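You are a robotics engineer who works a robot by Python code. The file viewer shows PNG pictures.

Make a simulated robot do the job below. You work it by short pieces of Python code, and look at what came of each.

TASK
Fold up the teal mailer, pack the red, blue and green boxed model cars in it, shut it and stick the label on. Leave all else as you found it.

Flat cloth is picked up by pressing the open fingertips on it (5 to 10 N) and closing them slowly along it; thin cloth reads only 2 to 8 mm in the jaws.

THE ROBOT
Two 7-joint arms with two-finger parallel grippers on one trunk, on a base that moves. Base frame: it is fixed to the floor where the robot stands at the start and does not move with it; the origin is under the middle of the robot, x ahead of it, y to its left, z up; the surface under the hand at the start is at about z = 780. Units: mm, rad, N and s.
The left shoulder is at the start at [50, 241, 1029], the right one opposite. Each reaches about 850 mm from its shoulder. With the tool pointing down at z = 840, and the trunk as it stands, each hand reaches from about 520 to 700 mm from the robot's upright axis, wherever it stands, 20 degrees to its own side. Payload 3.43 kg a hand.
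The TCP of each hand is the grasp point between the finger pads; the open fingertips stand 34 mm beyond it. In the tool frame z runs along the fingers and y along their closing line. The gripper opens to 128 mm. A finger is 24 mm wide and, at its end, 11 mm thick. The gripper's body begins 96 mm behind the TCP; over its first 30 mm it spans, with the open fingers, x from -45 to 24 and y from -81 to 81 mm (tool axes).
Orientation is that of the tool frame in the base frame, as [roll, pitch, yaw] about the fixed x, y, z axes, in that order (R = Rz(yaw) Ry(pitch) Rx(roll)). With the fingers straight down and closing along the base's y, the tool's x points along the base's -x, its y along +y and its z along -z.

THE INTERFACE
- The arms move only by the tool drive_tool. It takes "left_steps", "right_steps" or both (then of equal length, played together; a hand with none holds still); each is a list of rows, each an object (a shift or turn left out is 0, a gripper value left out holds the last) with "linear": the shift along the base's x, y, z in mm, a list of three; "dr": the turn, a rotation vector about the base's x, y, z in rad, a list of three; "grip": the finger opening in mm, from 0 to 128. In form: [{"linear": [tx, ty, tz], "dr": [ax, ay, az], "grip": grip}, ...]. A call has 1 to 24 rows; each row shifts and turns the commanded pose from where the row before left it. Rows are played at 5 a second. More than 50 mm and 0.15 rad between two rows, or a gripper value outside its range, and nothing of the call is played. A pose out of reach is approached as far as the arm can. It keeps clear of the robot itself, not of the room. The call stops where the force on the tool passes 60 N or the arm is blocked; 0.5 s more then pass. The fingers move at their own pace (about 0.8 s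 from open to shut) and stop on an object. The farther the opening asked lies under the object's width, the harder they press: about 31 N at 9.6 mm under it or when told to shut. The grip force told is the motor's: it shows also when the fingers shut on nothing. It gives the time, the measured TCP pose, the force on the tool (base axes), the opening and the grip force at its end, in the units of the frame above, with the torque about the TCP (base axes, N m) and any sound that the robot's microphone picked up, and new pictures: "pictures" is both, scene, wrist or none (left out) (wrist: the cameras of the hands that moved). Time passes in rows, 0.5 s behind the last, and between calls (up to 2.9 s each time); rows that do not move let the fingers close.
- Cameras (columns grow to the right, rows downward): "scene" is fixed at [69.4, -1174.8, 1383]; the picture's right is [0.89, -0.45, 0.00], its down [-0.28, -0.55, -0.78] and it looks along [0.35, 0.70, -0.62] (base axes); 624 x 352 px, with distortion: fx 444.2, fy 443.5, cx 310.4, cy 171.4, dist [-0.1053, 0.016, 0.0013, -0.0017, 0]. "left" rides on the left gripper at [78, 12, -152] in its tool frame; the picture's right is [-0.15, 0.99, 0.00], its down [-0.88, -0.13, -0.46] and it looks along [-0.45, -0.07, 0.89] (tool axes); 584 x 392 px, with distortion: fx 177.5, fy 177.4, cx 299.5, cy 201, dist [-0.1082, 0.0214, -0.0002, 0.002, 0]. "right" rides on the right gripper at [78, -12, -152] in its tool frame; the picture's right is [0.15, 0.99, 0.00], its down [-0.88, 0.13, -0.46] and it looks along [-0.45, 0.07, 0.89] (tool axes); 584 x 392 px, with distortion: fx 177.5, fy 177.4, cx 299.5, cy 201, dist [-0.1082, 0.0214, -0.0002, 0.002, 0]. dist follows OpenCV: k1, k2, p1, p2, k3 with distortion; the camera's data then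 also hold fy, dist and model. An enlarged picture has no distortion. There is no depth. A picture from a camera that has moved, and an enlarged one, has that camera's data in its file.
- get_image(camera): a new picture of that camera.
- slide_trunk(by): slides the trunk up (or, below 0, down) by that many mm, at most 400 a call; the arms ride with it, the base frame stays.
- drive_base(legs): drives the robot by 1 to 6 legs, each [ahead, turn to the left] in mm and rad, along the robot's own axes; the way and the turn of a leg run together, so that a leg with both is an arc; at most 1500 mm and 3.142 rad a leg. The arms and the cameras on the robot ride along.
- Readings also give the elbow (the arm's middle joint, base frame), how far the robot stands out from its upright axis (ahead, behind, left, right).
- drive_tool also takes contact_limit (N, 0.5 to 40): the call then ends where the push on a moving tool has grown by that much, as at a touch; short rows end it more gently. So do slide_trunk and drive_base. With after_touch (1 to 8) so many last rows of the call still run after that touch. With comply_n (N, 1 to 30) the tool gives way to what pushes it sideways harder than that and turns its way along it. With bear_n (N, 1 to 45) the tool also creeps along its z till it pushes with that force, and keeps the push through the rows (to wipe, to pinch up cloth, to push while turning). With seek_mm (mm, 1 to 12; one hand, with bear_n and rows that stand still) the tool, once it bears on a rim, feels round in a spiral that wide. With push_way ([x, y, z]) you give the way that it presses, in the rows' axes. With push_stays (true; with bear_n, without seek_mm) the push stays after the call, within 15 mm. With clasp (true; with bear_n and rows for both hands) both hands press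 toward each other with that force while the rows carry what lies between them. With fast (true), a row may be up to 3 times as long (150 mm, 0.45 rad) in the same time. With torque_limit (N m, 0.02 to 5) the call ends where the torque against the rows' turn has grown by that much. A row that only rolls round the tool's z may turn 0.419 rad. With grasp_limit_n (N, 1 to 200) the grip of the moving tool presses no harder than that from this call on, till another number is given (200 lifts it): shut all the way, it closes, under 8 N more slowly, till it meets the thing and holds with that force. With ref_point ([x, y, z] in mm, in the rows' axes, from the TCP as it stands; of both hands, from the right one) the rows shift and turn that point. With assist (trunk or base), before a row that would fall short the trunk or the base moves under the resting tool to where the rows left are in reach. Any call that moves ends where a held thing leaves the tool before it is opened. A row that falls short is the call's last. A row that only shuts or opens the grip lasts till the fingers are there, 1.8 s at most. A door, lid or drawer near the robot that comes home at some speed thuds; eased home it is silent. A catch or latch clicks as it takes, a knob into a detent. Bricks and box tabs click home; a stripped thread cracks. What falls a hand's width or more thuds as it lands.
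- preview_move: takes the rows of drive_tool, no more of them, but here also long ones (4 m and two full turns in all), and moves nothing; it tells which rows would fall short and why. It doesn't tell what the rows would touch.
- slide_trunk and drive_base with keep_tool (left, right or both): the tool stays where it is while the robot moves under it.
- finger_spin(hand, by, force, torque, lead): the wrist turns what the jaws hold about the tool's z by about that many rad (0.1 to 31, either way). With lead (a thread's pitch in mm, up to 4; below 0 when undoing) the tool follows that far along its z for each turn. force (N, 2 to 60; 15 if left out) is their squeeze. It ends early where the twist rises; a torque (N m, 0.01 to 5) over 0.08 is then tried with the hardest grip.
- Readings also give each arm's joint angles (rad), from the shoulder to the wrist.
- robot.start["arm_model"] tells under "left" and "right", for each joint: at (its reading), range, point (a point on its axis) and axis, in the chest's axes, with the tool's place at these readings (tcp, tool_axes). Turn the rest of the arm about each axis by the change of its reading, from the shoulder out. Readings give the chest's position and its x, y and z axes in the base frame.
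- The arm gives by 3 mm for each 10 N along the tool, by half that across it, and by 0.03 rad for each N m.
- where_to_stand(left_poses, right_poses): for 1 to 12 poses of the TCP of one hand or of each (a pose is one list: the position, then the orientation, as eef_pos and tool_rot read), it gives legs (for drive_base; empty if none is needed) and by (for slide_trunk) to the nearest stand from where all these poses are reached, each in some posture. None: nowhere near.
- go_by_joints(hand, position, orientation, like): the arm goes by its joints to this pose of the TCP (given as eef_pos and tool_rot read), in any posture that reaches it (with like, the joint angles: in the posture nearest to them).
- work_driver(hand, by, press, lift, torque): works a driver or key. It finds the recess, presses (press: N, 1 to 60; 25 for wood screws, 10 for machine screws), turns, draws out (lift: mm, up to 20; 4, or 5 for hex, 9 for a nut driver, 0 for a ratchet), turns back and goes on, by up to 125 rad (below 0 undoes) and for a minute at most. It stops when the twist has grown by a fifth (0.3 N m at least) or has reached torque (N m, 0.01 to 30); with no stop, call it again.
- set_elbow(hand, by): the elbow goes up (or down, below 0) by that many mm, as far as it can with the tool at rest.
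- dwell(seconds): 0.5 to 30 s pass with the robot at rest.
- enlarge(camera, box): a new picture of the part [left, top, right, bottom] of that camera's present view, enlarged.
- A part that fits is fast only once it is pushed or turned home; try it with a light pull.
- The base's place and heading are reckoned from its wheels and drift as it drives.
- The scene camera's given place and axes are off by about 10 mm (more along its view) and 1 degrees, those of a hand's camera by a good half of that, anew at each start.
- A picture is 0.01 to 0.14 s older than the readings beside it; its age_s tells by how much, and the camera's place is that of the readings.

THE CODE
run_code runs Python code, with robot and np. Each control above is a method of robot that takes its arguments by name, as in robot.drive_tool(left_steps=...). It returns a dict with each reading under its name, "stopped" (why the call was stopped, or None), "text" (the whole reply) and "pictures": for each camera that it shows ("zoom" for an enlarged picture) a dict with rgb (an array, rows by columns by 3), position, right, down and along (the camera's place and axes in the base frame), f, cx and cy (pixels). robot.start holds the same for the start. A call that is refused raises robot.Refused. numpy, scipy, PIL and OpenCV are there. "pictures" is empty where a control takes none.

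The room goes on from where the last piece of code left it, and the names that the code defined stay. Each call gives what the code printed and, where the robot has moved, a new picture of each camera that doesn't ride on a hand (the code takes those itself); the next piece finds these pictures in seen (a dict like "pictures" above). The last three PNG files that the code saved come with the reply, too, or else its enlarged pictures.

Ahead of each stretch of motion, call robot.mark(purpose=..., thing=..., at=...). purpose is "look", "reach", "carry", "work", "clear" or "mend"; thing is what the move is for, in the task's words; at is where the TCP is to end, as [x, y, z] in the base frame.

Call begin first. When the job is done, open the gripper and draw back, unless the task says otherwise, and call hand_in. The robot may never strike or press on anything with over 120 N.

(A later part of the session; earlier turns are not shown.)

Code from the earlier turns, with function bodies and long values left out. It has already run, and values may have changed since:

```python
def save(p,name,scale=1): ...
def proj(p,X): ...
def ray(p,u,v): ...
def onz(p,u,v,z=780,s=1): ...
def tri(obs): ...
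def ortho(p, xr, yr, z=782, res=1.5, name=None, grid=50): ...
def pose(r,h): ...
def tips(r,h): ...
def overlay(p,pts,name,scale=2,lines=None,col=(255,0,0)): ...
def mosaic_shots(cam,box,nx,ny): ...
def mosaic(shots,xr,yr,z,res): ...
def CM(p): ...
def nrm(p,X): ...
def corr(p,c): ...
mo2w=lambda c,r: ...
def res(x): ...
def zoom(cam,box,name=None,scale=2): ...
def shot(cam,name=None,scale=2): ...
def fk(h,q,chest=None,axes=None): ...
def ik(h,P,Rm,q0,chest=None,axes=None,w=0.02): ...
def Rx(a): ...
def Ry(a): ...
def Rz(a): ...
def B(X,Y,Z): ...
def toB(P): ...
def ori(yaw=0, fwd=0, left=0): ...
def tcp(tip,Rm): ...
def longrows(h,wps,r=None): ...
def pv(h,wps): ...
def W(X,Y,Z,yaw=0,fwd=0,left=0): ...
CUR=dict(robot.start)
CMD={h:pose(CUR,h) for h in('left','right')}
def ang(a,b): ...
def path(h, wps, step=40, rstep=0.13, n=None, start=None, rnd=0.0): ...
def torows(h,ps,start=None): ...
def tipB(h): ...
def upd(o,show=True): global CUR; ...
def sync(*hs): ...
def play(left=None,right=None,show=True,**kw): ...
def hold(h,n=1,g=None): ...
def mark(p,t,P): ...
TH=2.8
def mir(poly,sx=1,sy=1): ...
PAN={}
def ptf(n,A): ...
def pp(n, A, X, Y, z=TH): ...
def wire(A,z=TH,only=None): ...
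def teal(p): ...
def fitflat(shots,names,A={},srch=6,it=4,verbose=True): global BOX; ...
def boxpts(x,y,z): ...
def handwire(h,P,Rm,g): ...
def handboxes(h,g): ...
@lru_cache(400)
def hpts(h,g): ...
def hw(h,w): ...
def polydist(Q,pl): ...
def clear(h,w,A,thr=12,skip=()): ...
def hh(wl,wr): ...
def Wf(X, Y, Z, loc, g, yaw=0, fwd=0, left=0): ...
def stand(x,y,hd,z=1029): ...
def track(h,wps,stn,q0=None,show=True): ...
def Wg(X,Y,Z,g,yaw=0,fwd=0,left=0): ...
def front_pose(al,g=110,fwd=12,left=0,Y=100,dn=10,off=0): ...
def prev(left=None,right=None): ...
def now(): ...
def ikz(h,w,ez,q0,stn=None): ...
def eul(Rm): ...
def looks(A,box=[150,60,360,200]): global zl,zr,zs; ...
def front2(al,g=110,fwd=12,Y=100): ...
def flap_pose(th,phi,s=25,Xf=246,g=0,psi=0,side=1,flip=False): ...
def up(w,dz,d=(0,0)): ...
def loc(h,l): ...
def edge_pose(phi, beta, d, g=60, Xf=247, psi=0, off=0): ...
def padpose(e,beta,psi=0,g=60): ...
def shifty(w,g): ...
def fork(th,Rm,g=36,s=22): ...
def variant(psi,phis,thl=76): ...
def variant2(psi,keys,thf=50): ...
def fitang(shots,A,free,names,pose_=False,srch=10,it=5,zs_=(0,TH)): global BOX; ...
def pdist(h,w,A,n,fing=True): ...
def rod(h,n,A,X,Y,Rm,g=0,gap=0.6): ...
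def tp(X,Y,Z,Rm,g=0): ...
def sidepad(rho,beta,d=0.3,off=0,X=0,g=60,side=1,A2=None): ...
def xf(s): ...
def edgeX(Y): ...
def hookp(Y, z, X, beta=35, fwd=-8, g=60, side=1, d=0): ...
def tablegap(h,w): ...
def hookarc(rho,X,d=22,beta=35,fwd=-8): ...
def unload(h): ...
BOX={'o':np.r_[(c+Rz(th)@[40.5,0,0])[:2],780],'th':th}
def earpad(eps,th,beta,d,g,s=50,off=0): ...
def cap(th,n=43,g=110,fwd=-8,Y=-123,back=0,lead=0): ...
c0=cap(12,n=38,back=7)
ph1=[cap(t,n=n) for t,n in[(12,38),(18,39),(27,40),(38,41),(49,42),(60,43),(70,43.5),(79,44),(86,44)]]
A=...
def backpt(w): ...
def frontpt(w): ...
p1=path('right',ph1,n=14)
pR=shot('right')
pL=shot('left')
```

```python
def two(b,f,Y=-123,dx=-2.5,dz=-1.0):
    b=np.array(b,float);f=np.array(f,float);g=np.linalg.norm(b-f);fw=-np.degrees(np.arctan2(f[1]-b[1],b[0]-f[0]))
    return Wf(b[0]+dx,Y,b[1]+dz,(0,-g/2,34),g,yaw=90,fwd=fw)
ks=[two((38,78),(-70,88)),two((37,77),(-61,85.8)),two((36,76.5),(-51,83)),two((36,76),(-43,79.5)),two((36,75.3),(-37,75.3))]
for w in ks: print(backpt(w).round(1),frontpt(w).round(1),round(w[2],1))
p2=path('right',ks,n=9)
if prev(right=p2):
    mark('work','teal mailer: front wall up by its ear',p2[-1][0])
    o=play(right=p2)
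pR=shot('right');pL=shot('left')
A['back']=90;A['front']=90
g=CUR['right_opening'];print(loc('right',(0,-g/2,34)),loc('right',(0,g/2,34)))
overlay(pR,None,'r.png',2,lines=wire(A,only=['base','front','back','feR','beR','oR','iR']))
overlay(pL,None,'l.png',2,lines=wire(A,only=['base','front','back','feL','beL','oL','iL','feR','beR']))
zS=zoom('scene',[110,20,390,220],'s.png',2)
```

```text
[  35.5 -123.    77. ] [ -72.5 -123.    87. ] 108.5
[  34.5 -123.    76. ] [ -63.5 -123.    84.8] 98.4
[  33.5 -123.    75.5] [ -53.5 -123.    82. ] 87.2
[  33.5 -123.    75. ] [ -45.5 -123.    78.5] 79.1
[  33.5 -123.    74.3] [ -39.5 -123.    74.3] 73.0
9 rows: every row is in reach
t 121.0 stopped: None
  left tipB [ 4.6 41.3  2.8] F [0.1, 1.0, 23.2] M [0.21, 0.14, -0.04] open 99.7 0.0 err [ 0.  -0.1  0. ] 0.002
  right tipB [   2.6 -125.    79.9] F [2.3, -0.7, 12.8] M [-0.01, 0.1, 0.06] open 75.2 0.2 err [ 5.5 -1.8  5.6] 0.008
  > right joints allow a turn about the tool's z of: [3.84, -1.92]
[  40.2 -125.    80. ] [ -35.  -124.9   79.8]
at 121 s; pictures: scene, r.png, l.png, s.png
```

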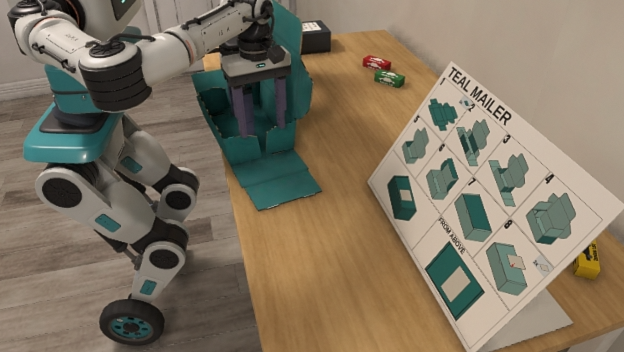

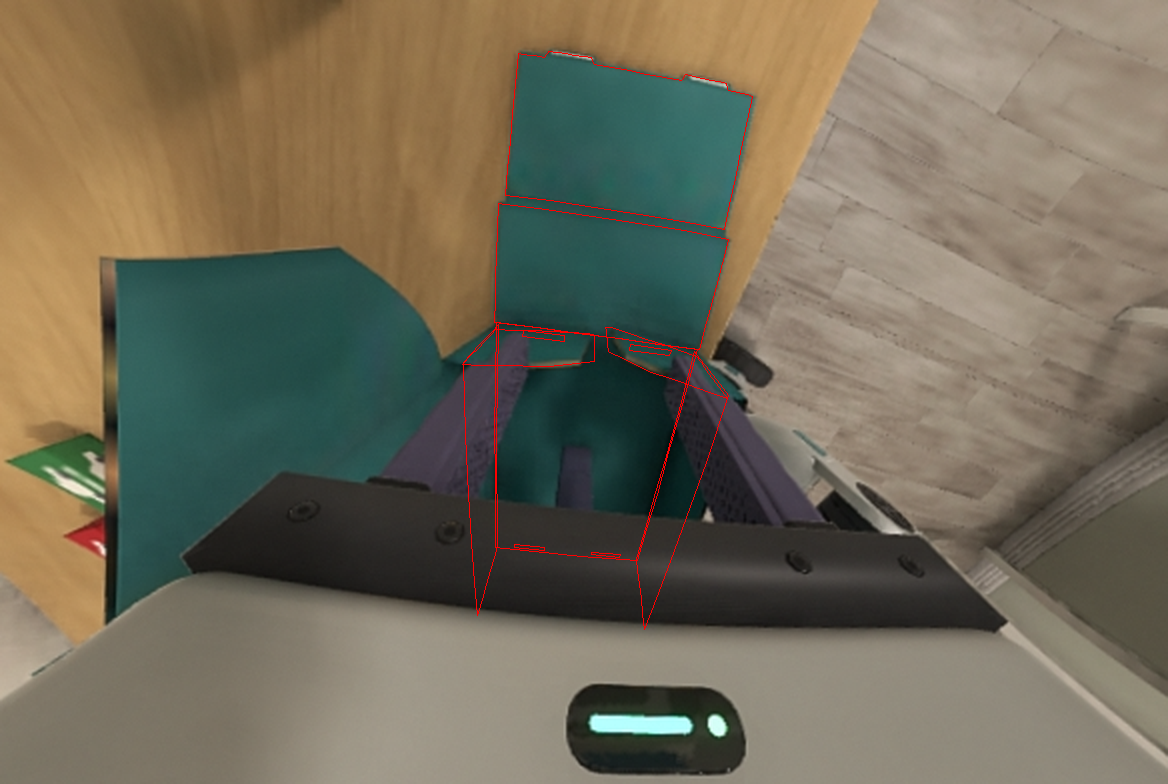

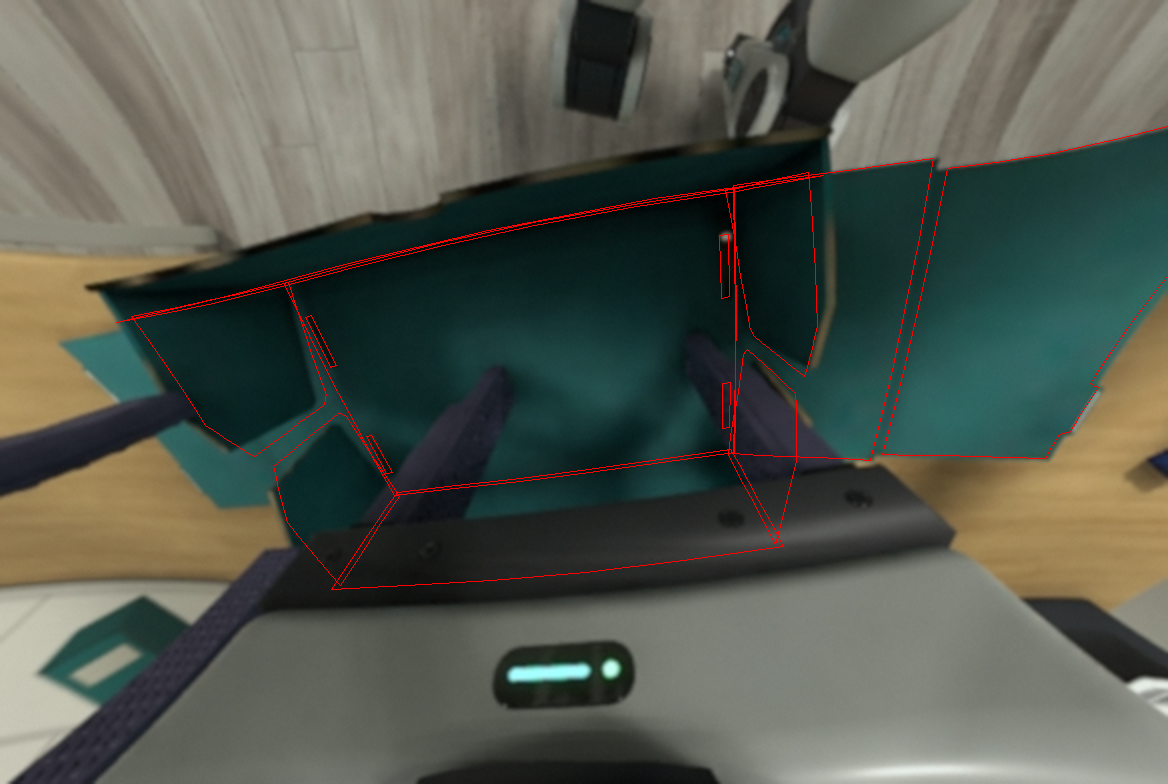

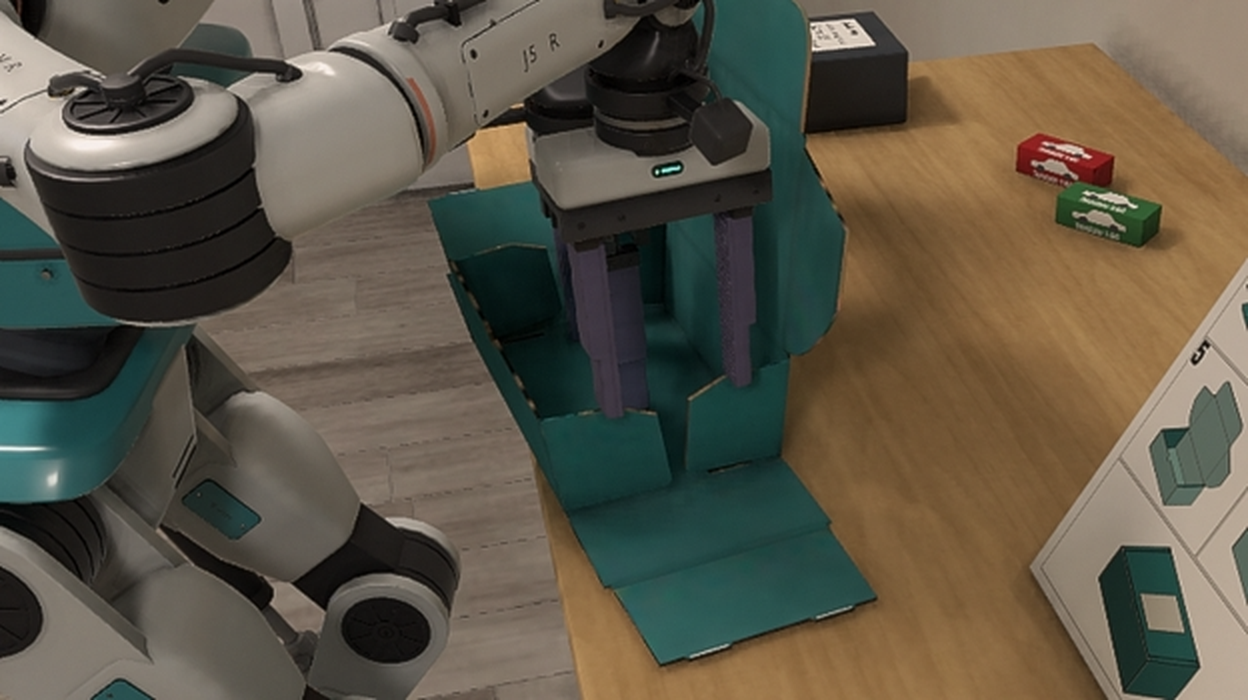

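```python
w=(CMD['right'][0]+Rz(BOX['th'])@np.array([-2.5,1.0,-4.8]),CMD['right'][1],58)
mark('work','teal mailer: hold front and back wall upright',w[0])
o=play(right=path('right',[w],n=4))
pR=shot('right');pL=shot('left')
g=CUR['right_opening'];print(loc('right',(0,-g/2,34)),loc('right',(0,g/2,34)))
zS=zoom('scene',[110,20,390,220],'s.png',2)
A=fitang([pR,pL,zS],A,['front','back','lid','oL'],['front','lid','tuck','dR','oL','iL','oR','iR'],srch=8)
overlay(pR,None,'r.png',2,lines=wire(A,only=['base','front','back','feR','beR','oR','iR','dR']))
overlay(pL,None,'l.png',2,lines=wire(A,only=['base','front','back','feL','beL','oL','iL','feR','beR']))
overlay(zS,None,'s.png',2,lines=wire(A,only=['front','back','feR','beR','oR','iR','dR','lid','tuck','dL']))
```

```text
t 121.9 stopped: None
  left tipB [ 4.6 41.3  2.8] F [-1.1, 1.0, 22.9] M [0.21, 0.14, -0.01] open 99.7 0.0 err [ 0.  -0.1  0. ] 0.002
  right tipB [   0.6 -124.9   76.8] F [4.3, -2.3, 12.7] M [-0.04, 0.1, 0.06] open 57.5 0.1 err [ 5.9 -2.7  7.3] 0.01
  > right joints allow a turn about the tool's z of: [3.84, -1.92]
[  29.4 -124.9   77. ] [ -28.1 -124.9   76.6]
339 pts med 0.7 {'front': 89.0, 'back': 87.3, 'dL': 17.3, 'lid': 2.3, 'tuck': 0.0, 'dR': 1.0, 'beL': 83.0, 'feL': 80.6, 'oL': 18.9, 'iL': 0.6, 'beR': 85.0, 'feR': 79.5} {'o': array([ 327.3, -260.4,  780. ]), 'th': np.float64(-0.8684943676206716)}
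at 122 s; pictures: scene, r.png, l.png, s.png
```

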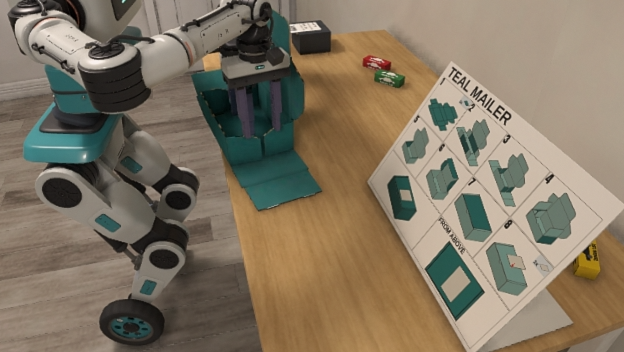

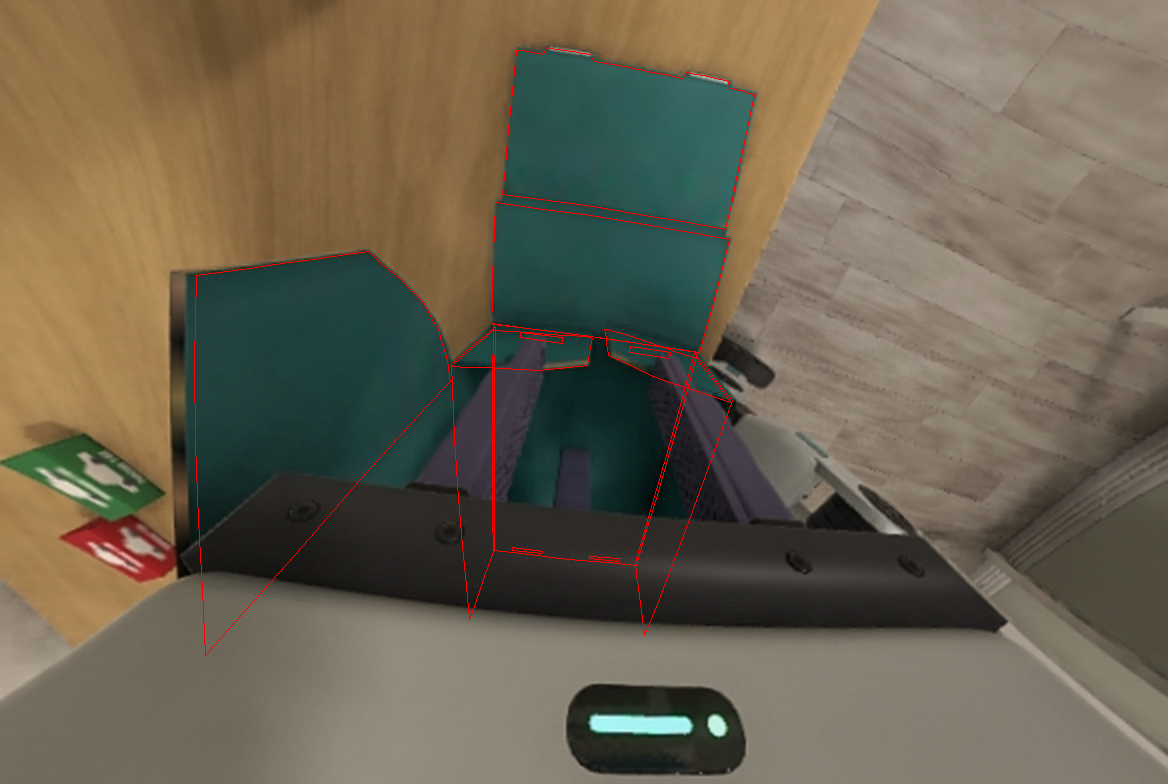

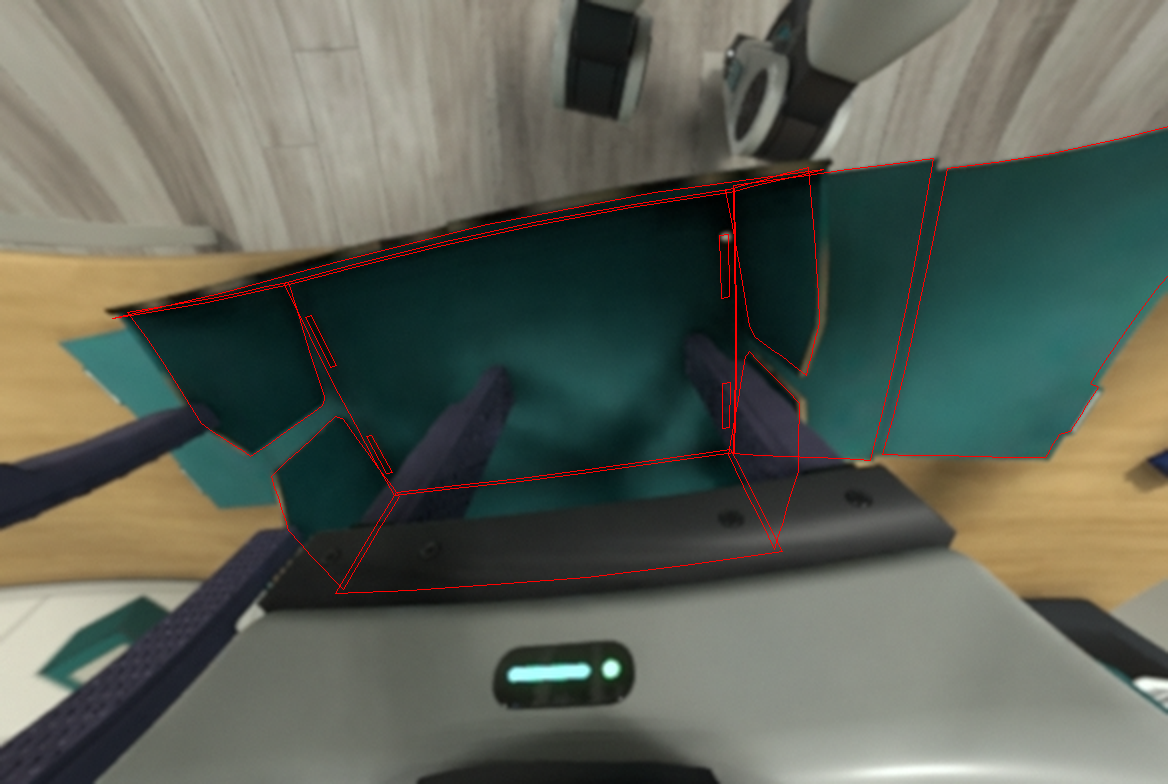

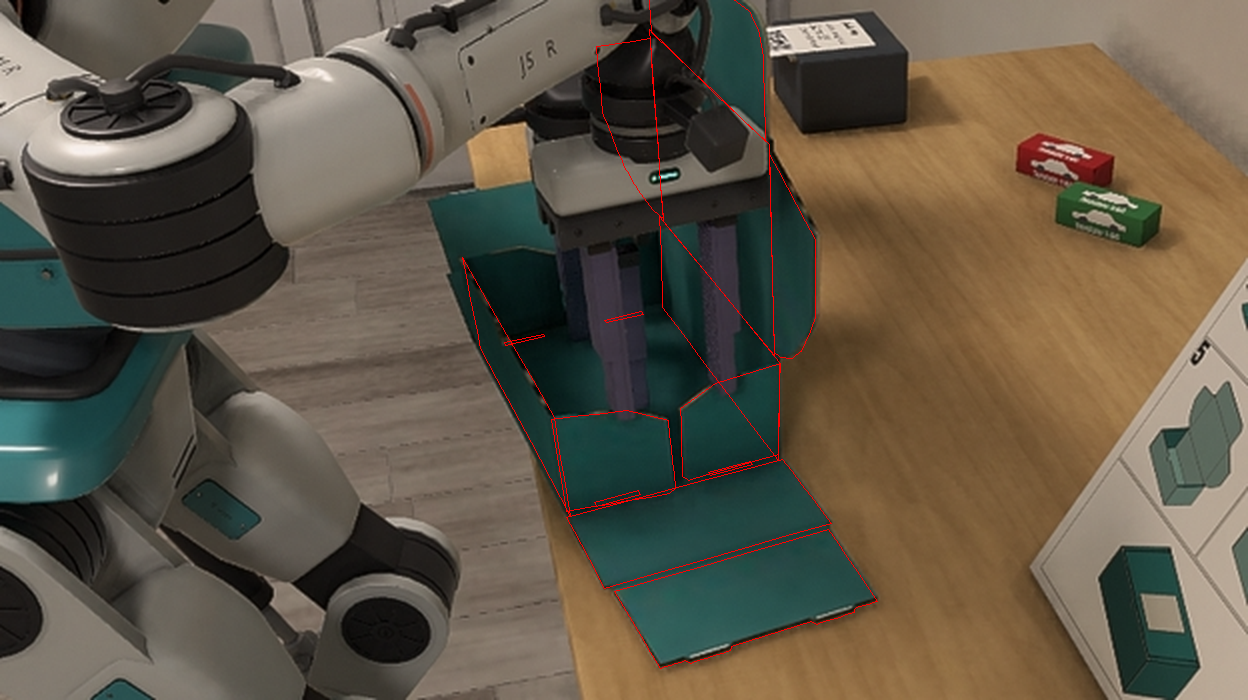

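```python
def flapgap(A,dl=20):
    # min X of the dust flap's front face against the inner wall's back edge sweep (r<=166 about the hinge)
    A2={**A,'dL':dl};pl=np.array(PAN['dL'][3]+PAN['dL'][3][:1],float);out=[]
    for a,b in zip(pl[:-1],pl[1:]):
        for u in np.linspace(0,1,8):
            q=pp('dL',A2,*(a+u*(b-a)),TH);r=np.hypot(q[1]-119.8,q[2]-1.4)
            if r<168: out.append(q[0]-(73-2.6*max(0,r-86)/77))
    return round(min(out),1)
for bk in (87,82,80,78,76,74): print(bk,[flapgap({**A,'back':bk},d) for d in (17,21,25)])
def side_A(al,ph,s=1):
    k='L' if s>0 else 'R';return {'o'+k:al,'s'+k:ph/2,'i'+k:ph/2}
def fing2d(beta,g):
    # 2D outline (outward Y, z) of the inner and the outer finger about the tip centre
    b=np.radians(beta);ax=np.array([np.sin(b),np.cos(b)]);cl=np.array([np.cos(b),-np.sin(b)])
    f=lambda s:np.array([s*cl*(g/2+t)+ax*l for t,l in[(0,0),(11,0),(11,44),(17,44),(17,130),(0,130),(0,0)]])
    return f(-1),f(1)
def dens(P,n=40): return np.vstack([np.linspace(P[i],P[i+1],n) for i in range(len(P)-1)])
def rollpt(al,ph,beta,g,d,gap=0):
    # tip centre (Y,z) with the inner finger's tip about d along the inner wall from the spine, touching it
    A2=side_A(al,ph);p0=pp('iL',A2,0,205.5,0)[1:];p1=pp('iL',A2,0,283,0)[1:];t=(p1-p0)/77.5;n=np.array([t[1],-t[0]])
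    I,O=fing2d(beta,g);c=(I[0]+I[1])/2;D=dens(I)-c
    s=D@t+d;m=(s<=77.5)&(s>=0);h=(D@n)[m].min()
    return p0+t*d+n*(gap-h)-c
def rollw(al,ph,beta,g,d=52,X=0,fwd=0,s=1,gap=0):
    Y,z=rollpt(al,ph,beta,g,d,gap);return Wg(X,s*Y,z,g,0,fwd,-s*beta)
def outgap(al,ph,beta,g,d=52):
    c=rollpt(al,ph,beta,g,d);O=dens(fing2d(beta,g)[1])+c;m=O[:,1]<83
    return c.round(1),(round(O[m,0].min()-121.2,1) if m.any() else None),round(O[0,1],1)
for k in [(19,0,35,0),(40,0,35,0),(60,0,35,20),(90,0,35,70),(90,30,35,70),(90,55,30,66),(90,75,25,62),(90,90,20,60),(90,110,12,56),(90,130,5,48),(90,150,0,35),(90,165,0,22),(90,180,0,8.8)]:
    print(k,outgap(*k))
for fw in (0,-10,-15):
    w=rollw(19,0,35,0,fwd=fw,gap=15);print(fw);track('left',[w],now())
```

```text
87 [np.float64(-11.8), np.float64(-16.5), np.float64(-21.0)]
82 [np.float64(1.0), np.float64(-3.7), np.float64(-8.2)]
80 [np.float64(6.0), np.float64(1.5), np.float64(-3.0)]
78 [np.float64(10.2), np.float64(6.6), np.float64(2.1)]
76 [np.float64(13.9), np.float64(10.9), np.float64(7.3)]
74 [np.float64(17.7), np.float64(14.7), np.float64(11.7)]
(19, 0, 35, 0) (array([263.1,  18.1]), np.float64(141.9), np.float64(18.1))
(40, 0, 35, 0) (array([238.6,  76.2]), np.float64(117.4), np.float64(76.2))
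(60, 0, 35, 20) (array([207.3, 108.3]), None, np.float64(102.6))
(90, 0, 35, 70) (array([158.9, 115.9]), None, np.float64(95.8))
(90, 30, 35, 70) (array([128.6, 110.6]), None, np.float64(90.5))
(90, 55, 30, 66) (array([108.9,  98.5]), np.float64(16.2), np.float64(82.0))
(90, 75, 25, 62) (array([99.6, 86.2]), np.float64(6.5), np.float64(73.1))
(90, 90, 20, 60) (array([96.9, 76.5]), np.float64(3.9), np.float64(66.2))
(90, 110, 12, 56) (array([97.3, 63.8]), np.float64(3.5), np.float64(58.0))
(90, 130, 5, 48) (array([100.5,  51.7]), np.float64(3.2), np.float64(49.6))
(90, 150, 0, 35) (array([105.7,  40.7]), np.float64(2.0), np.float64(40.7))
(90, 165, 0, 22) (array([110.4,  33.4]), np.float64(0.2), np.float64(33.4))
(90, 180, 0, 8.8) (array([116.8,  29.1]), np.float64(-0.0), np.float64(29.1))
0
  q [1.6, 1.32, -2.13, 2.49, -2.04, 0.64, -1.51] err 1.2 0.01 elbow [144. 537.  -8.] wrist [ 252.  276. -110.]
-10
  q [1.62, 1.28, -2.1, 2.35, -1.55, 0.66, -1.93] err 0.0 0.0 elbow [156. 533.  -5.] wrist [ 294.  290. -113.]
-15
  q [1.57, 1.25, -2.03, 2.26, -1.35, 0.72, -2.11] err 0.0 0.0 elbow [164. 530.  -9.] wrist [ 316.  295. -117.]
at 122 s; pictures: none, as the robot has not moved
```

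```python
unload('left')
hk=rollw(19,0,35,0,d=54,fwd=-10,gap=9)
pre=(hk[0]-48*hk[1][:,2]+Rz(BOX['th'])@np.array([0,8,0]),hk[1],0)
wl=[Wg(5,42,20,100),Wg(3,50,100,80),Wg(0,150,118,20,0,0,-12),Wg(0,265,105,0,0,-7,-28),pre,hk]
pl=path('left',wl,step=42)
Rm=ori(90,5,0);d=Rz(BOX['th'])@np.array([11,0.5,4.8])
tipc=CMD['right'][0]+34*CMD['right'][1][:,2]
wr=(tipc+d-34*Rm[:,2],Rm,79)
pr=hold('right',2)+path('right',[wr],n=6)
A2={**A,'back':76,'dL':22}
for i,w in enumerate(pl): print(i,toB(w[0]+34*w[1][:,2]).round(),round(w[2]),clear('left',w,A if i<3 else A2,thr=14))
prev(left=pl,right=pr)
```

```text
0 [ 5. 43. 29.] 98 {'beL': ('fin+', 13.6)}
1 [ 4. 47. 68.] 88 {}
2 [  3.  56. 101.] 76 {}
3 [  2.  92. 107.] 55 {}
4 [  1. 128. 114.] 33 {}
5 [  0. 164. 116.] 18 {}
6 [ -0. 200. 112.] 11 {}
7 [ -0. 236. 108.] 5 {}
8 [  1. 269.  99.] 0 {}
9 [  5. 289.  69.] 0 {}
10 [  6. 293.  40.] 0 {'iL': ('tip-', 12.3)}
11 [ -0. 267.  12.] 0 {'iL': ('fin-', 2.9), 'table': ('tip+', 3.5)}
12 rows: every row is in reach
at 122 s; pictures: scene
```

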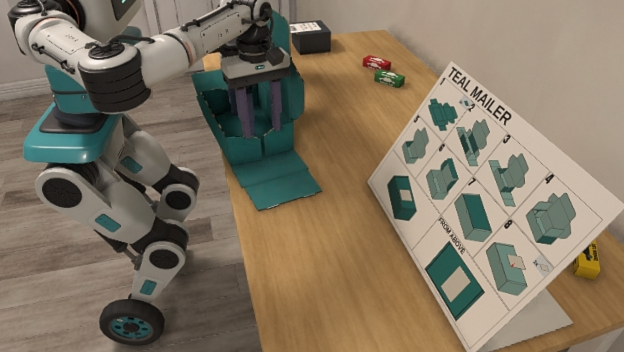

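```python
hk0=rollw(19,0,35,0,d=60,fwd=-10)
hk=up(hk0,0,(0,9))
pre=(hk[0]-40*hk[1][:,2]+Rz(BOX['th'])@np.array([0,6,0]),hk[1],0)
wl=[Wg(5,42,20,100),Wg(3,50,100,80),Wg(0,150,118,20,0,0,-12),Wg(0,265,105,0,0,-7,-28),pre]
pl=path('left',wl,step=42);pl+=path('left',[hk],start=pl[-1],n=2)
for i,w in enumerate(pl[-5:]): print(i,toB(w[0]+34*w[1][:,2]).round(),round(w[2]),clear('left',w,A2,thr=16))
if prev(left=pl,right=pr):
    mark('reach','teal mailer: left side wall',pl[-1][0])
    o=play(left=pl,right=pr,grasp_limit_n=200)
pR=shot('right');pL=shot('left')
g=CUR['right_opening'];print(loc('right',(0,-g/2,34)),loc('right',(0,g/2,34)))
zS=zoom('scene',[110,20,390,220],'s.png',2)
A['back']=77
A=fitang([pR,pL,zS],A,['front','back','lid','oL','dL'],['front','lid','tuck','dR','dL','oL','iL','oR','iR'],srch=10,pose_=True)
overlay(pR,None,'r.png',2,lines=wire(A,only=['base','front','back','feR','beR','oR','iR','dR']))
overlay(pL,None,'l.png',2,lines=wire(A,only=['base','front','back','feL','beL','oL','iL','dL']))
overlay(zS,None,'s.png',2,lines=wire(A,only=['front','back','feR','beR','oR','iR','dR','lid','tuck','dL','iL']))
```

```text
0 [ -0. 251. 106.] 2 {}
1 [  3. 281.  87.] 0 {}
2 [  7. 306.  59.] 0 {}
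3 [  3. 292.  42.] 0 {'iL': ('tip-', 9.8)}
4 [  0. 278.  26.] 0 {'iL': ('tip-', 7.3)}
12 rows: every row is in reach
t 125.5 stopped: None
  left tipB [ -1.2 276.8  27.2] F [-0.4, 0.2, 1.2] M [0.02, 0.01, 0.01] open 0.2 24.0 err [-1.1 -1.   0.9] 0.007
  right tipB [  10.2 -122.7   80.1] F [-1.0, -1.3, 15.2] M [0.05, -0.29, 0.04] open 78.7 0.1 err [ 4.3 -1.1  5.7] 0.012
  > left joints allow a turn about the tool's z of: [1.047, -4.887]
  > right joints allow a turn about the tool's z of: [3.84, -1.92]
[  49.4 -122.7   83.9] [ -28.9 -122.7   76.2]
244 pts med 0.54 {'front': 88.2, 'back': 74.6, 'dL': 20.4, 'lid': -0.7, 'tuck': 0.0, 'dR': 1.0, 'beL': 83.0, 'feL': 80.6, 'oL': 18.9, 'iL': 0.6, 'beR': 85.0, 'feR': 79.5} {'o': array([ 328.1, -260.3,  780. ]), 'th': np.float64(-0.8787374499054016)}
at 126 s; pictures: scene, r.png, l.png, s.png
```

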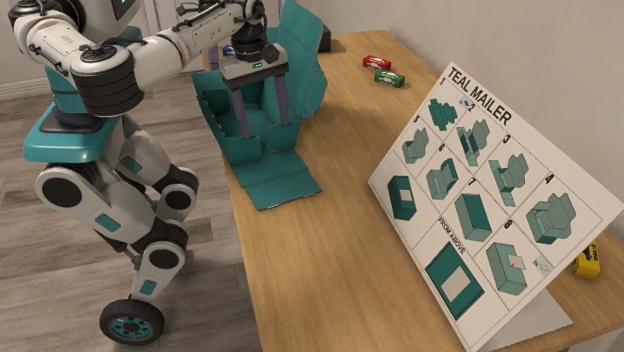

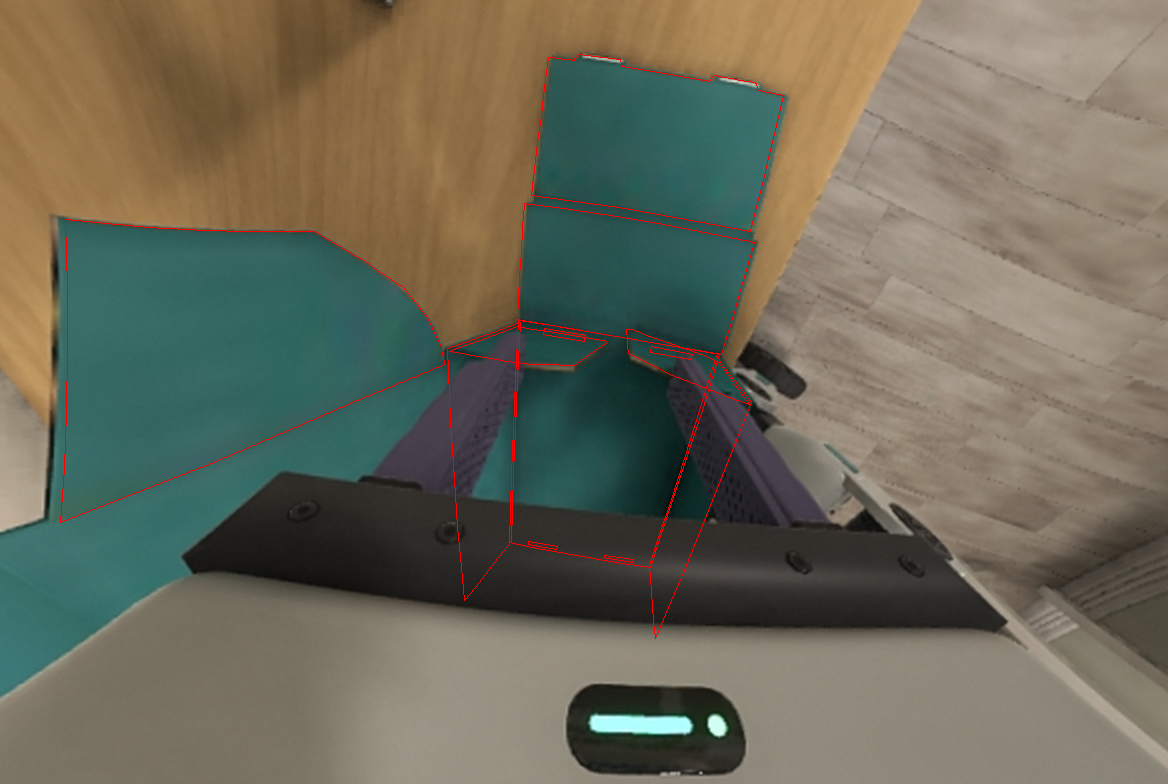

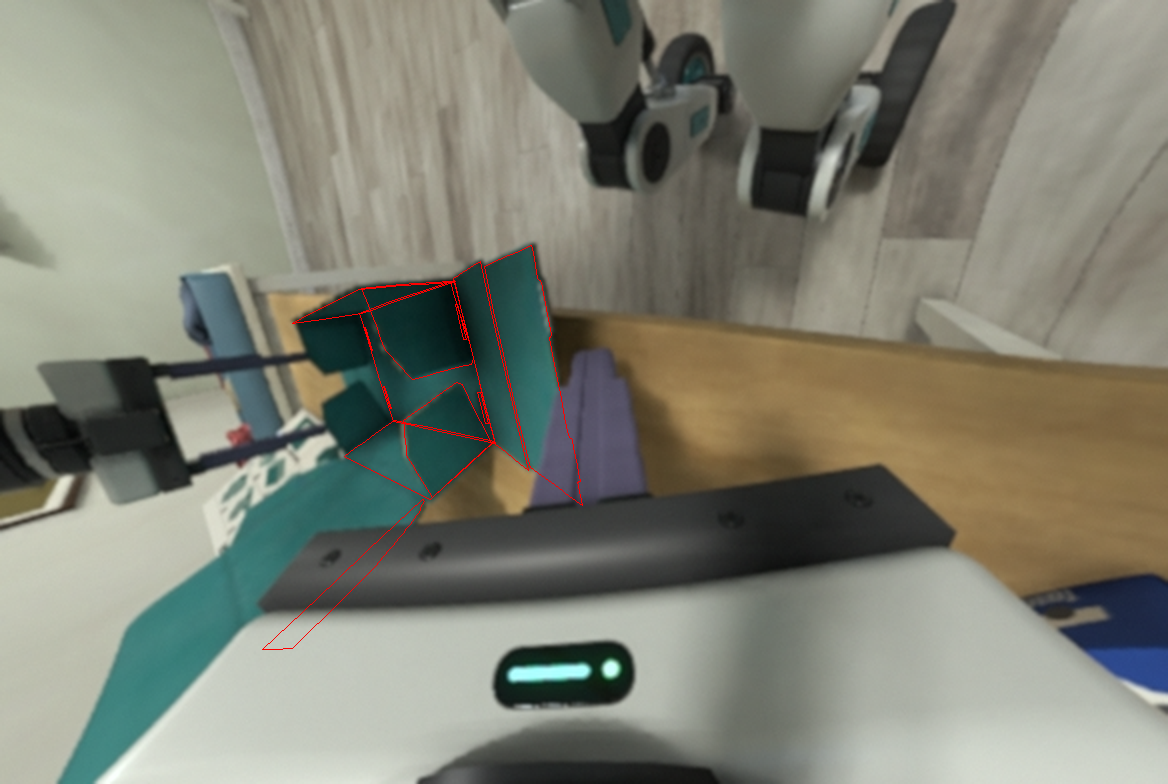

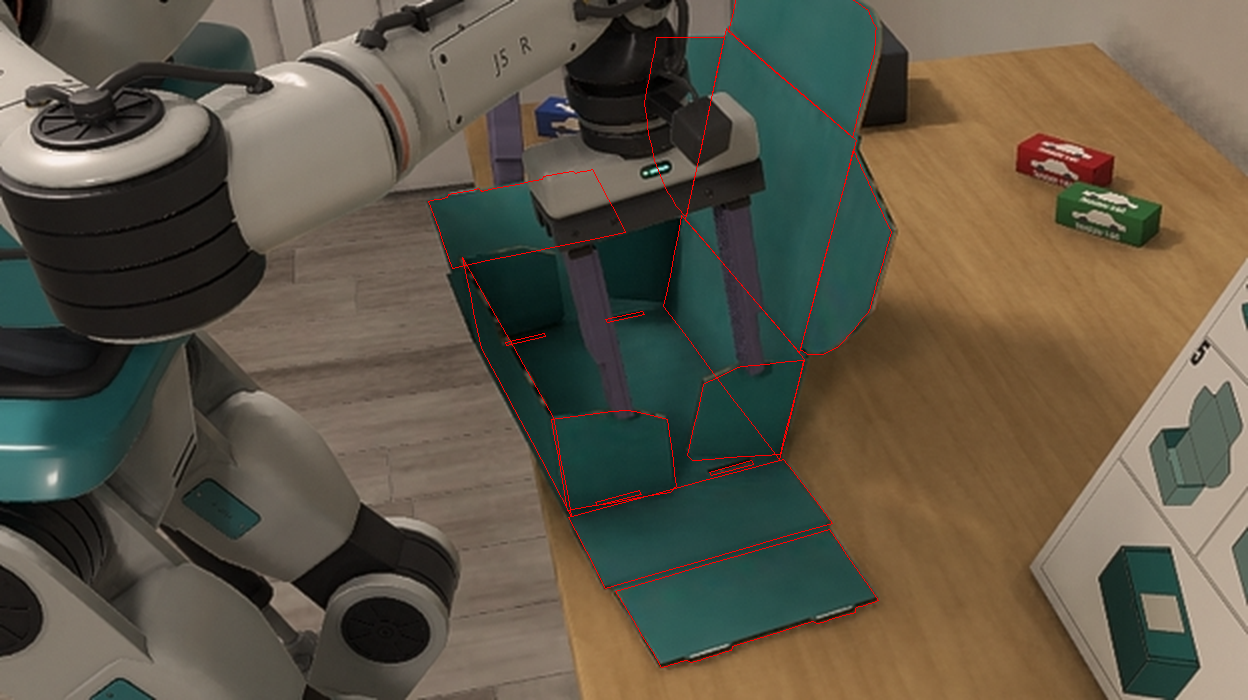

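```python
keys=[(19,0,35,0,60,-10),(30,0,35,0,58,-9),(42,0,35,0,56,-8),(54,0,35,0,55,-6),(66,0,35,20,54,-4),(78,0,35,48,53,-2),(90,0,35,76,52,0),(90,20,33,76,52,0),(90,40,31,76,52,0)]
wl=[rollw(al,ph,be,g,d=d,fwd=fw) for al,ph,be,g,d,fw in keys]
for k,w in zip(keys,wl): print(k,toB(w[0]+34*w[1][:,2]).round(),clear('left',w,{**A,**side_A(k[0],k[1])},thr=12),hh(w,(*CMD['right'],79)))
pl=path('left',wl,step=20)
if prev(left=pl):
    mark('work','teal mailer: left side wall up',pl[-1][0])
    o=play(left=pl)
def look3(names=None,free=None,pose_=True,srch=10,box=[110,20,390,220],fit=True):
    global pR,pL,zS,A
    pR=shot('right');pL=shot('left');zS=zoom('scene',box)
    if fit: A=fitang([pR,pL,zS],A,free,names,srch=srch,pose_=pose_)
    overlay(pR,None,'r.png',2,lines=wire(A))
    overlay(pL,None,'l.png',2,lines=wire(A))
    overlay(zS,None,'s.png',2,lines=wire(A))
A.update(side_A(90,40));A['feL']=90;A['beL']=90
look3(['front','lid','tuck','dR','dL','oL','iL','oR','iR'],['front','back','lid','oL','iL'])
```

```text
(19, 0, 35, 0, 60, -10) [  0. 269.  26.] {'iL': ('tip-', 0.0)} (364, 'body', 'ebox')
(30, 0, 35, 0, 58, -9) [  0. 257.  56.] {'iL': ('tip-', 0.0)} (351, 'body', 'ebox')
(42, 0, 35, 0, 56, -8) [ -0. 238.  84.] {'iL': ('tip-', 0.0)} (327, 'tip-', 'ebox')
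(54, 0, 35, 0, 55, -6) [  0. 213. 108.] {'iL': ('tip-', 0.0)} (296, 'tip-', 'ebox')
(66, 0, 35, 20, 54, -4) [ -0. 196. 117.] {'iL': ('tip-', 0.0)} (267, 'tip-', 'ebox')
(78, 0, 35, 48, 53, -2) [ -0. 179. 119.] {'iL': ('tip-', 0.0)} (237, 'tip-', 'ebox')
(90, 0, 35, 76, 52, 0) [ -0. 161. 114.] {'iL': ('tip-', 0.0)} (208, 'tip-', 'ebox')
(90, 20, 33, 76, 52, 0) [  0. 142. 114.] {'iL': ('tip-', 0.0)} (189, 'tip-', 'ebox')
(90, 40, 31, 76, 52, 0) [  0. 124. 106.] {'iL': ('tip-', 0.0)} (176, 'tip-', 'ebox')
11 rows: every row is in reach
t 128.2 stopped: None
  left tipB [ -1.1 125.8 108.4] F [1.0, 2.2, 0.6] M [-0.02, -0.01, 0.07] open 76.2 0.0 err [-0.9  1.6  2.2] 0.006
  right tipB [   9.4 -123.1   80.1] F [-0.1, -1.2, 15.5] M [0.04, -0.25, 0.02] open 78.7 0.0 err [ 4.3 -1.3  5.7] 0.014
  > left joints allow a turn about the tool's z of: [1.92, -4.189]
276 pts med 0.61 {'front': 88.3, 'back': 73.0, 'dL': 20.4, 'lid': 1.2, 'tuck': 0.0, 'dR': 1.0, 'beL': 90.0, 'feL': 90.0, 'oL': 86.5, 'iL': 23.4, 'beR': 85.0, 'feR': 79.5, 'sL': 20.0} {'o': array([ 327.5, -261.5,  780. ]), 'th': np.float64(-1.2512998314024255)}
at 128 s; pictures: scene, r.png, l.png, s.png
```

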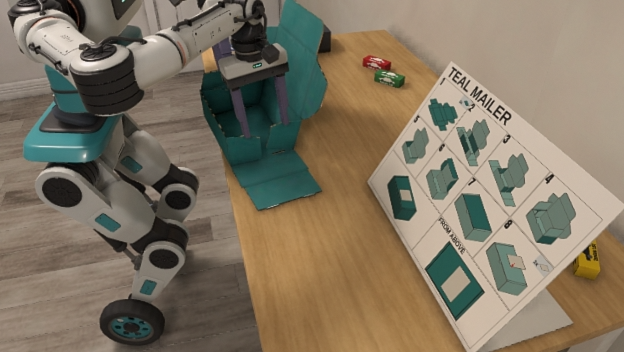

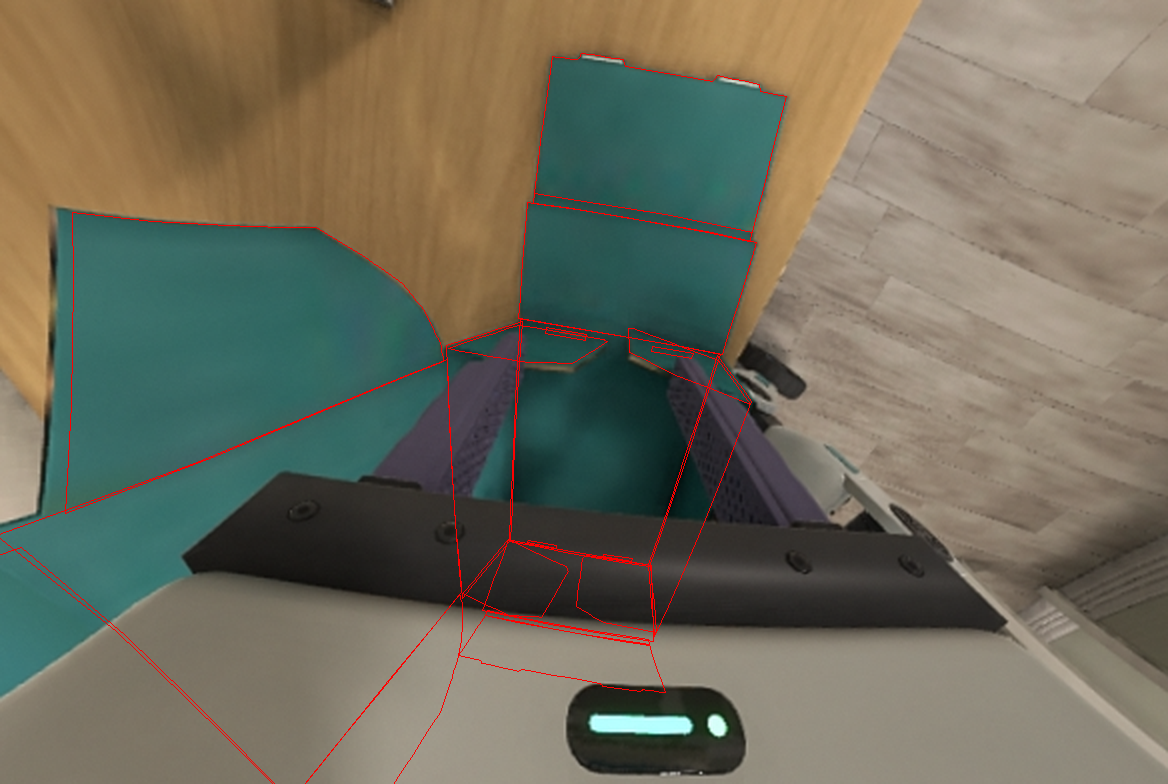

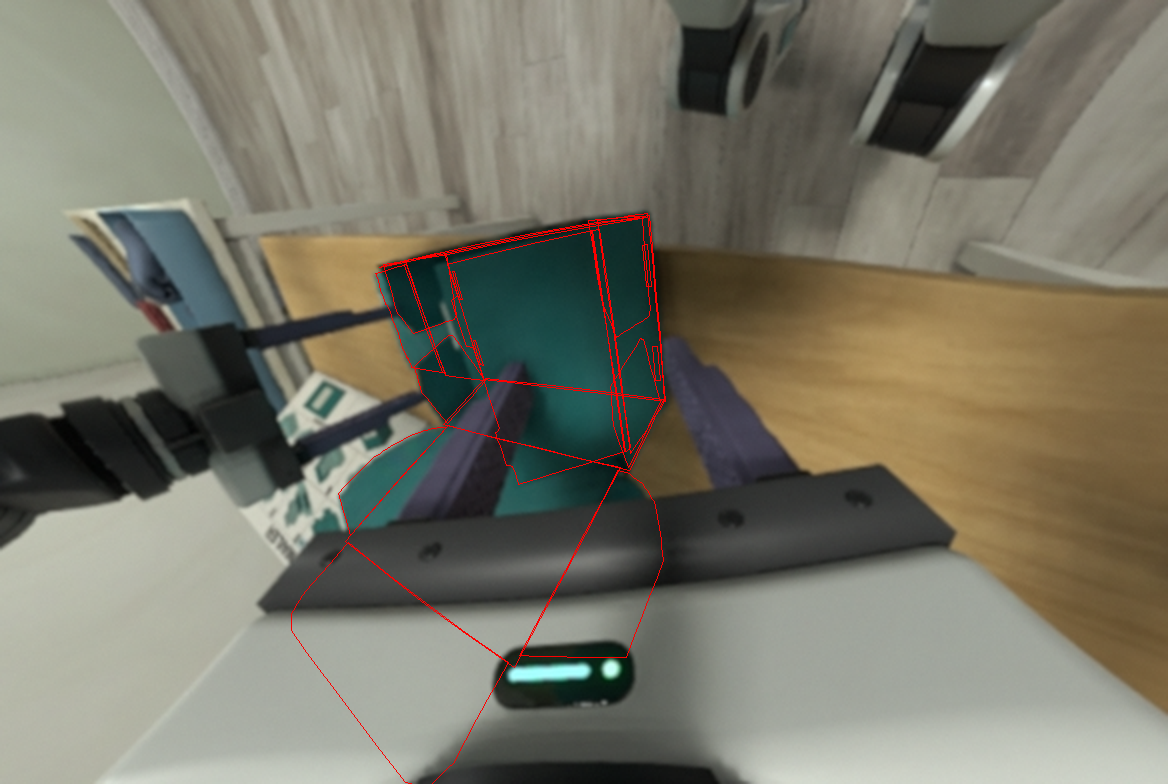

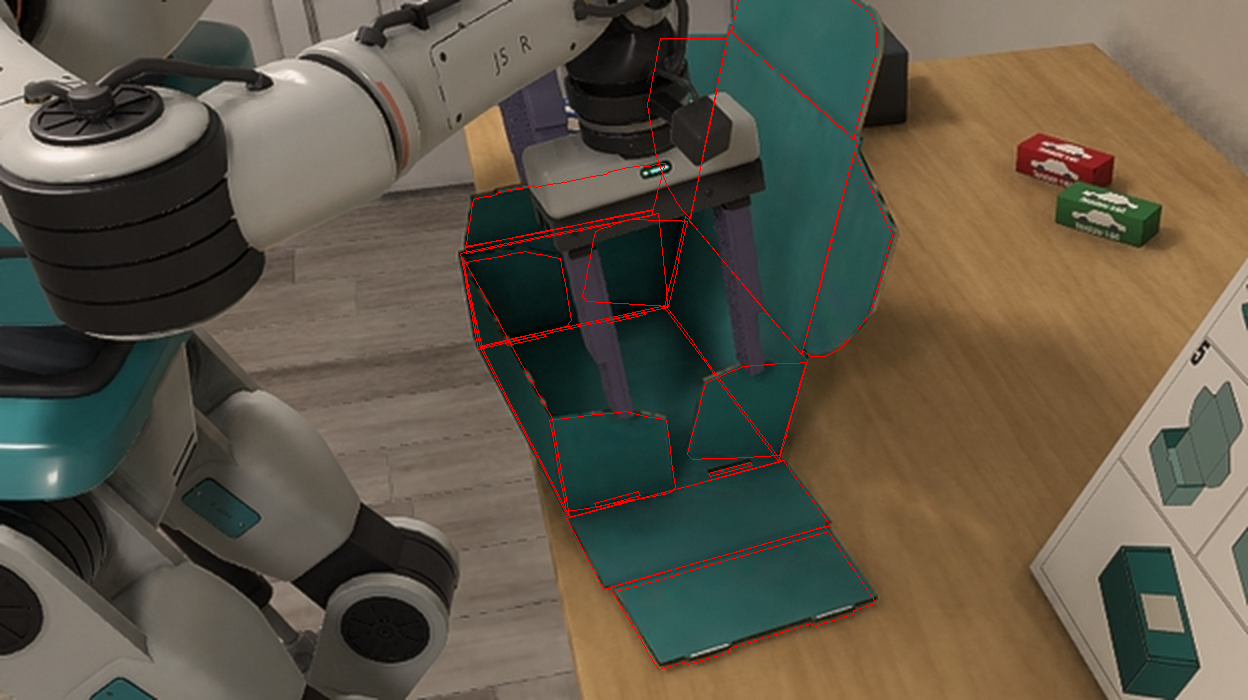

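```python
wr=(tipc-34*ori(90,0,0)[:,2]+np.array([0,0,-0.3]),ori(90,0,0),58)
pr=path('right',[wr],n=5)
keys=[(90,55,28,76),(90,70,25,72),(90,85,20,66),(90,100,15,61),(90,115,10,55)]
wl=[rollw(*k) for k in keys]
for k,w in zip(keys,wl): print(k,outgap(*k),clear('left',w,{**A,'back':88,**side_A(k[0],k[1])},thr=12),hh(w,wr))
pl=hold('left',3)+path('left',wl,n=9)
if prev(left=pl,right=pr):
    mark('work','teal mailer: roll the left inner wall over the ears',pl[-1][0])
    o=play(left=pl,right=pr)
A.update(side_A(90,115));A['back']=88
look3(['front','lid','tuck','dR','dL','oL','oR','iR'],['front','back','lid','oL'])
save(pL,'l.png',2)
```

```text
(90, 55, 28, 76) (array([114. ,  97.5]), np.float64(26.4), np.float64(79.7)) {'iL': ('tip-', 0.0)} (167, 'fin-', 'ebox')
(90, 70, 25, 72) (array([105.7,  88. ]), np.float64(17.2), np.float64(72.8)) {'iL': ('tip-', 0.0), 'dL': ('ebox', 10.7)} (161, 'fin-', 'ebox')
(90, 85, 20, 66) (array([100.4,  79.7]), np.float64(10.2), np.float64(68.4)) {'oL': ('tip+', 10.2), 'iL': ('tip-', 0.0), 'dL': ('ebox', 9.5)} (158, 'body', 'ebox')
(90, 100, 15, 61) (array([98.1, 70.3]), np.float64(6.4), np.float64(62.4)) {'feL': ('tip+', 9.7), 'beL': ('tip+', 9.7), 'oL': ('tip+', 6.4), 'sL': ('tip+', 11.8), 'iL': ('tip-', 0.0), 'dL': ('ebox', 9.3)} (143, 'body', 'ebox')
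(90, 115, 10, 55) (array([98.2, 60.7]), np.float64(4.1), np.float64(56.0)) {'feL': ('tip+', 7.4), 'beL': ('tip+', 7.4), 'oL': ('tip+', 4.1), 'sL': ('tip+', 9.3), 'iL': ('tip-', 0.0)} (131, 'body', 'ebox')
12 rows: every row is in reach
t 131.1 stopped: None
  left tipB [ 1.2 99.3 63.9] F [-0.4, -0.4, 2.4] M [-0.04, -0.06, -0.03] open 55.5 0.3 err [1.3 1.1 3.2] 0.003
  right tipB [   0.6 -122.4   76.5] F [4.5, -0.5, 15.4] M [0.02, 0.08, -0.03] open 57.5 0.0 err [ 5.4 -1.4  7.3] 0.008
  > left joints allow a turn about the tool's z of: [1.745, -5.061]
  > right joints allow a turn about the tool's z of: [3.84, -1.92]
271 pts med 0.69 {'front': 87.5, 'back': 88.0, 'dL': 20.4, 'lid': 1.1, 'tuck': 0.0, 'dR': 1.0, 'beL': 90.0, 'feL': 90.0, 'oL': 90.8, 'iL': 57.5, 'beR': 85.0, 'feR': 79.5, 'sL': 57.5} {'o': array([ 328.4, -259.5,  780. ]), 'th': np.float64(-1.3625785110980513)}
at 131 s; pictures: scene, r.png, s.png, l.png
```

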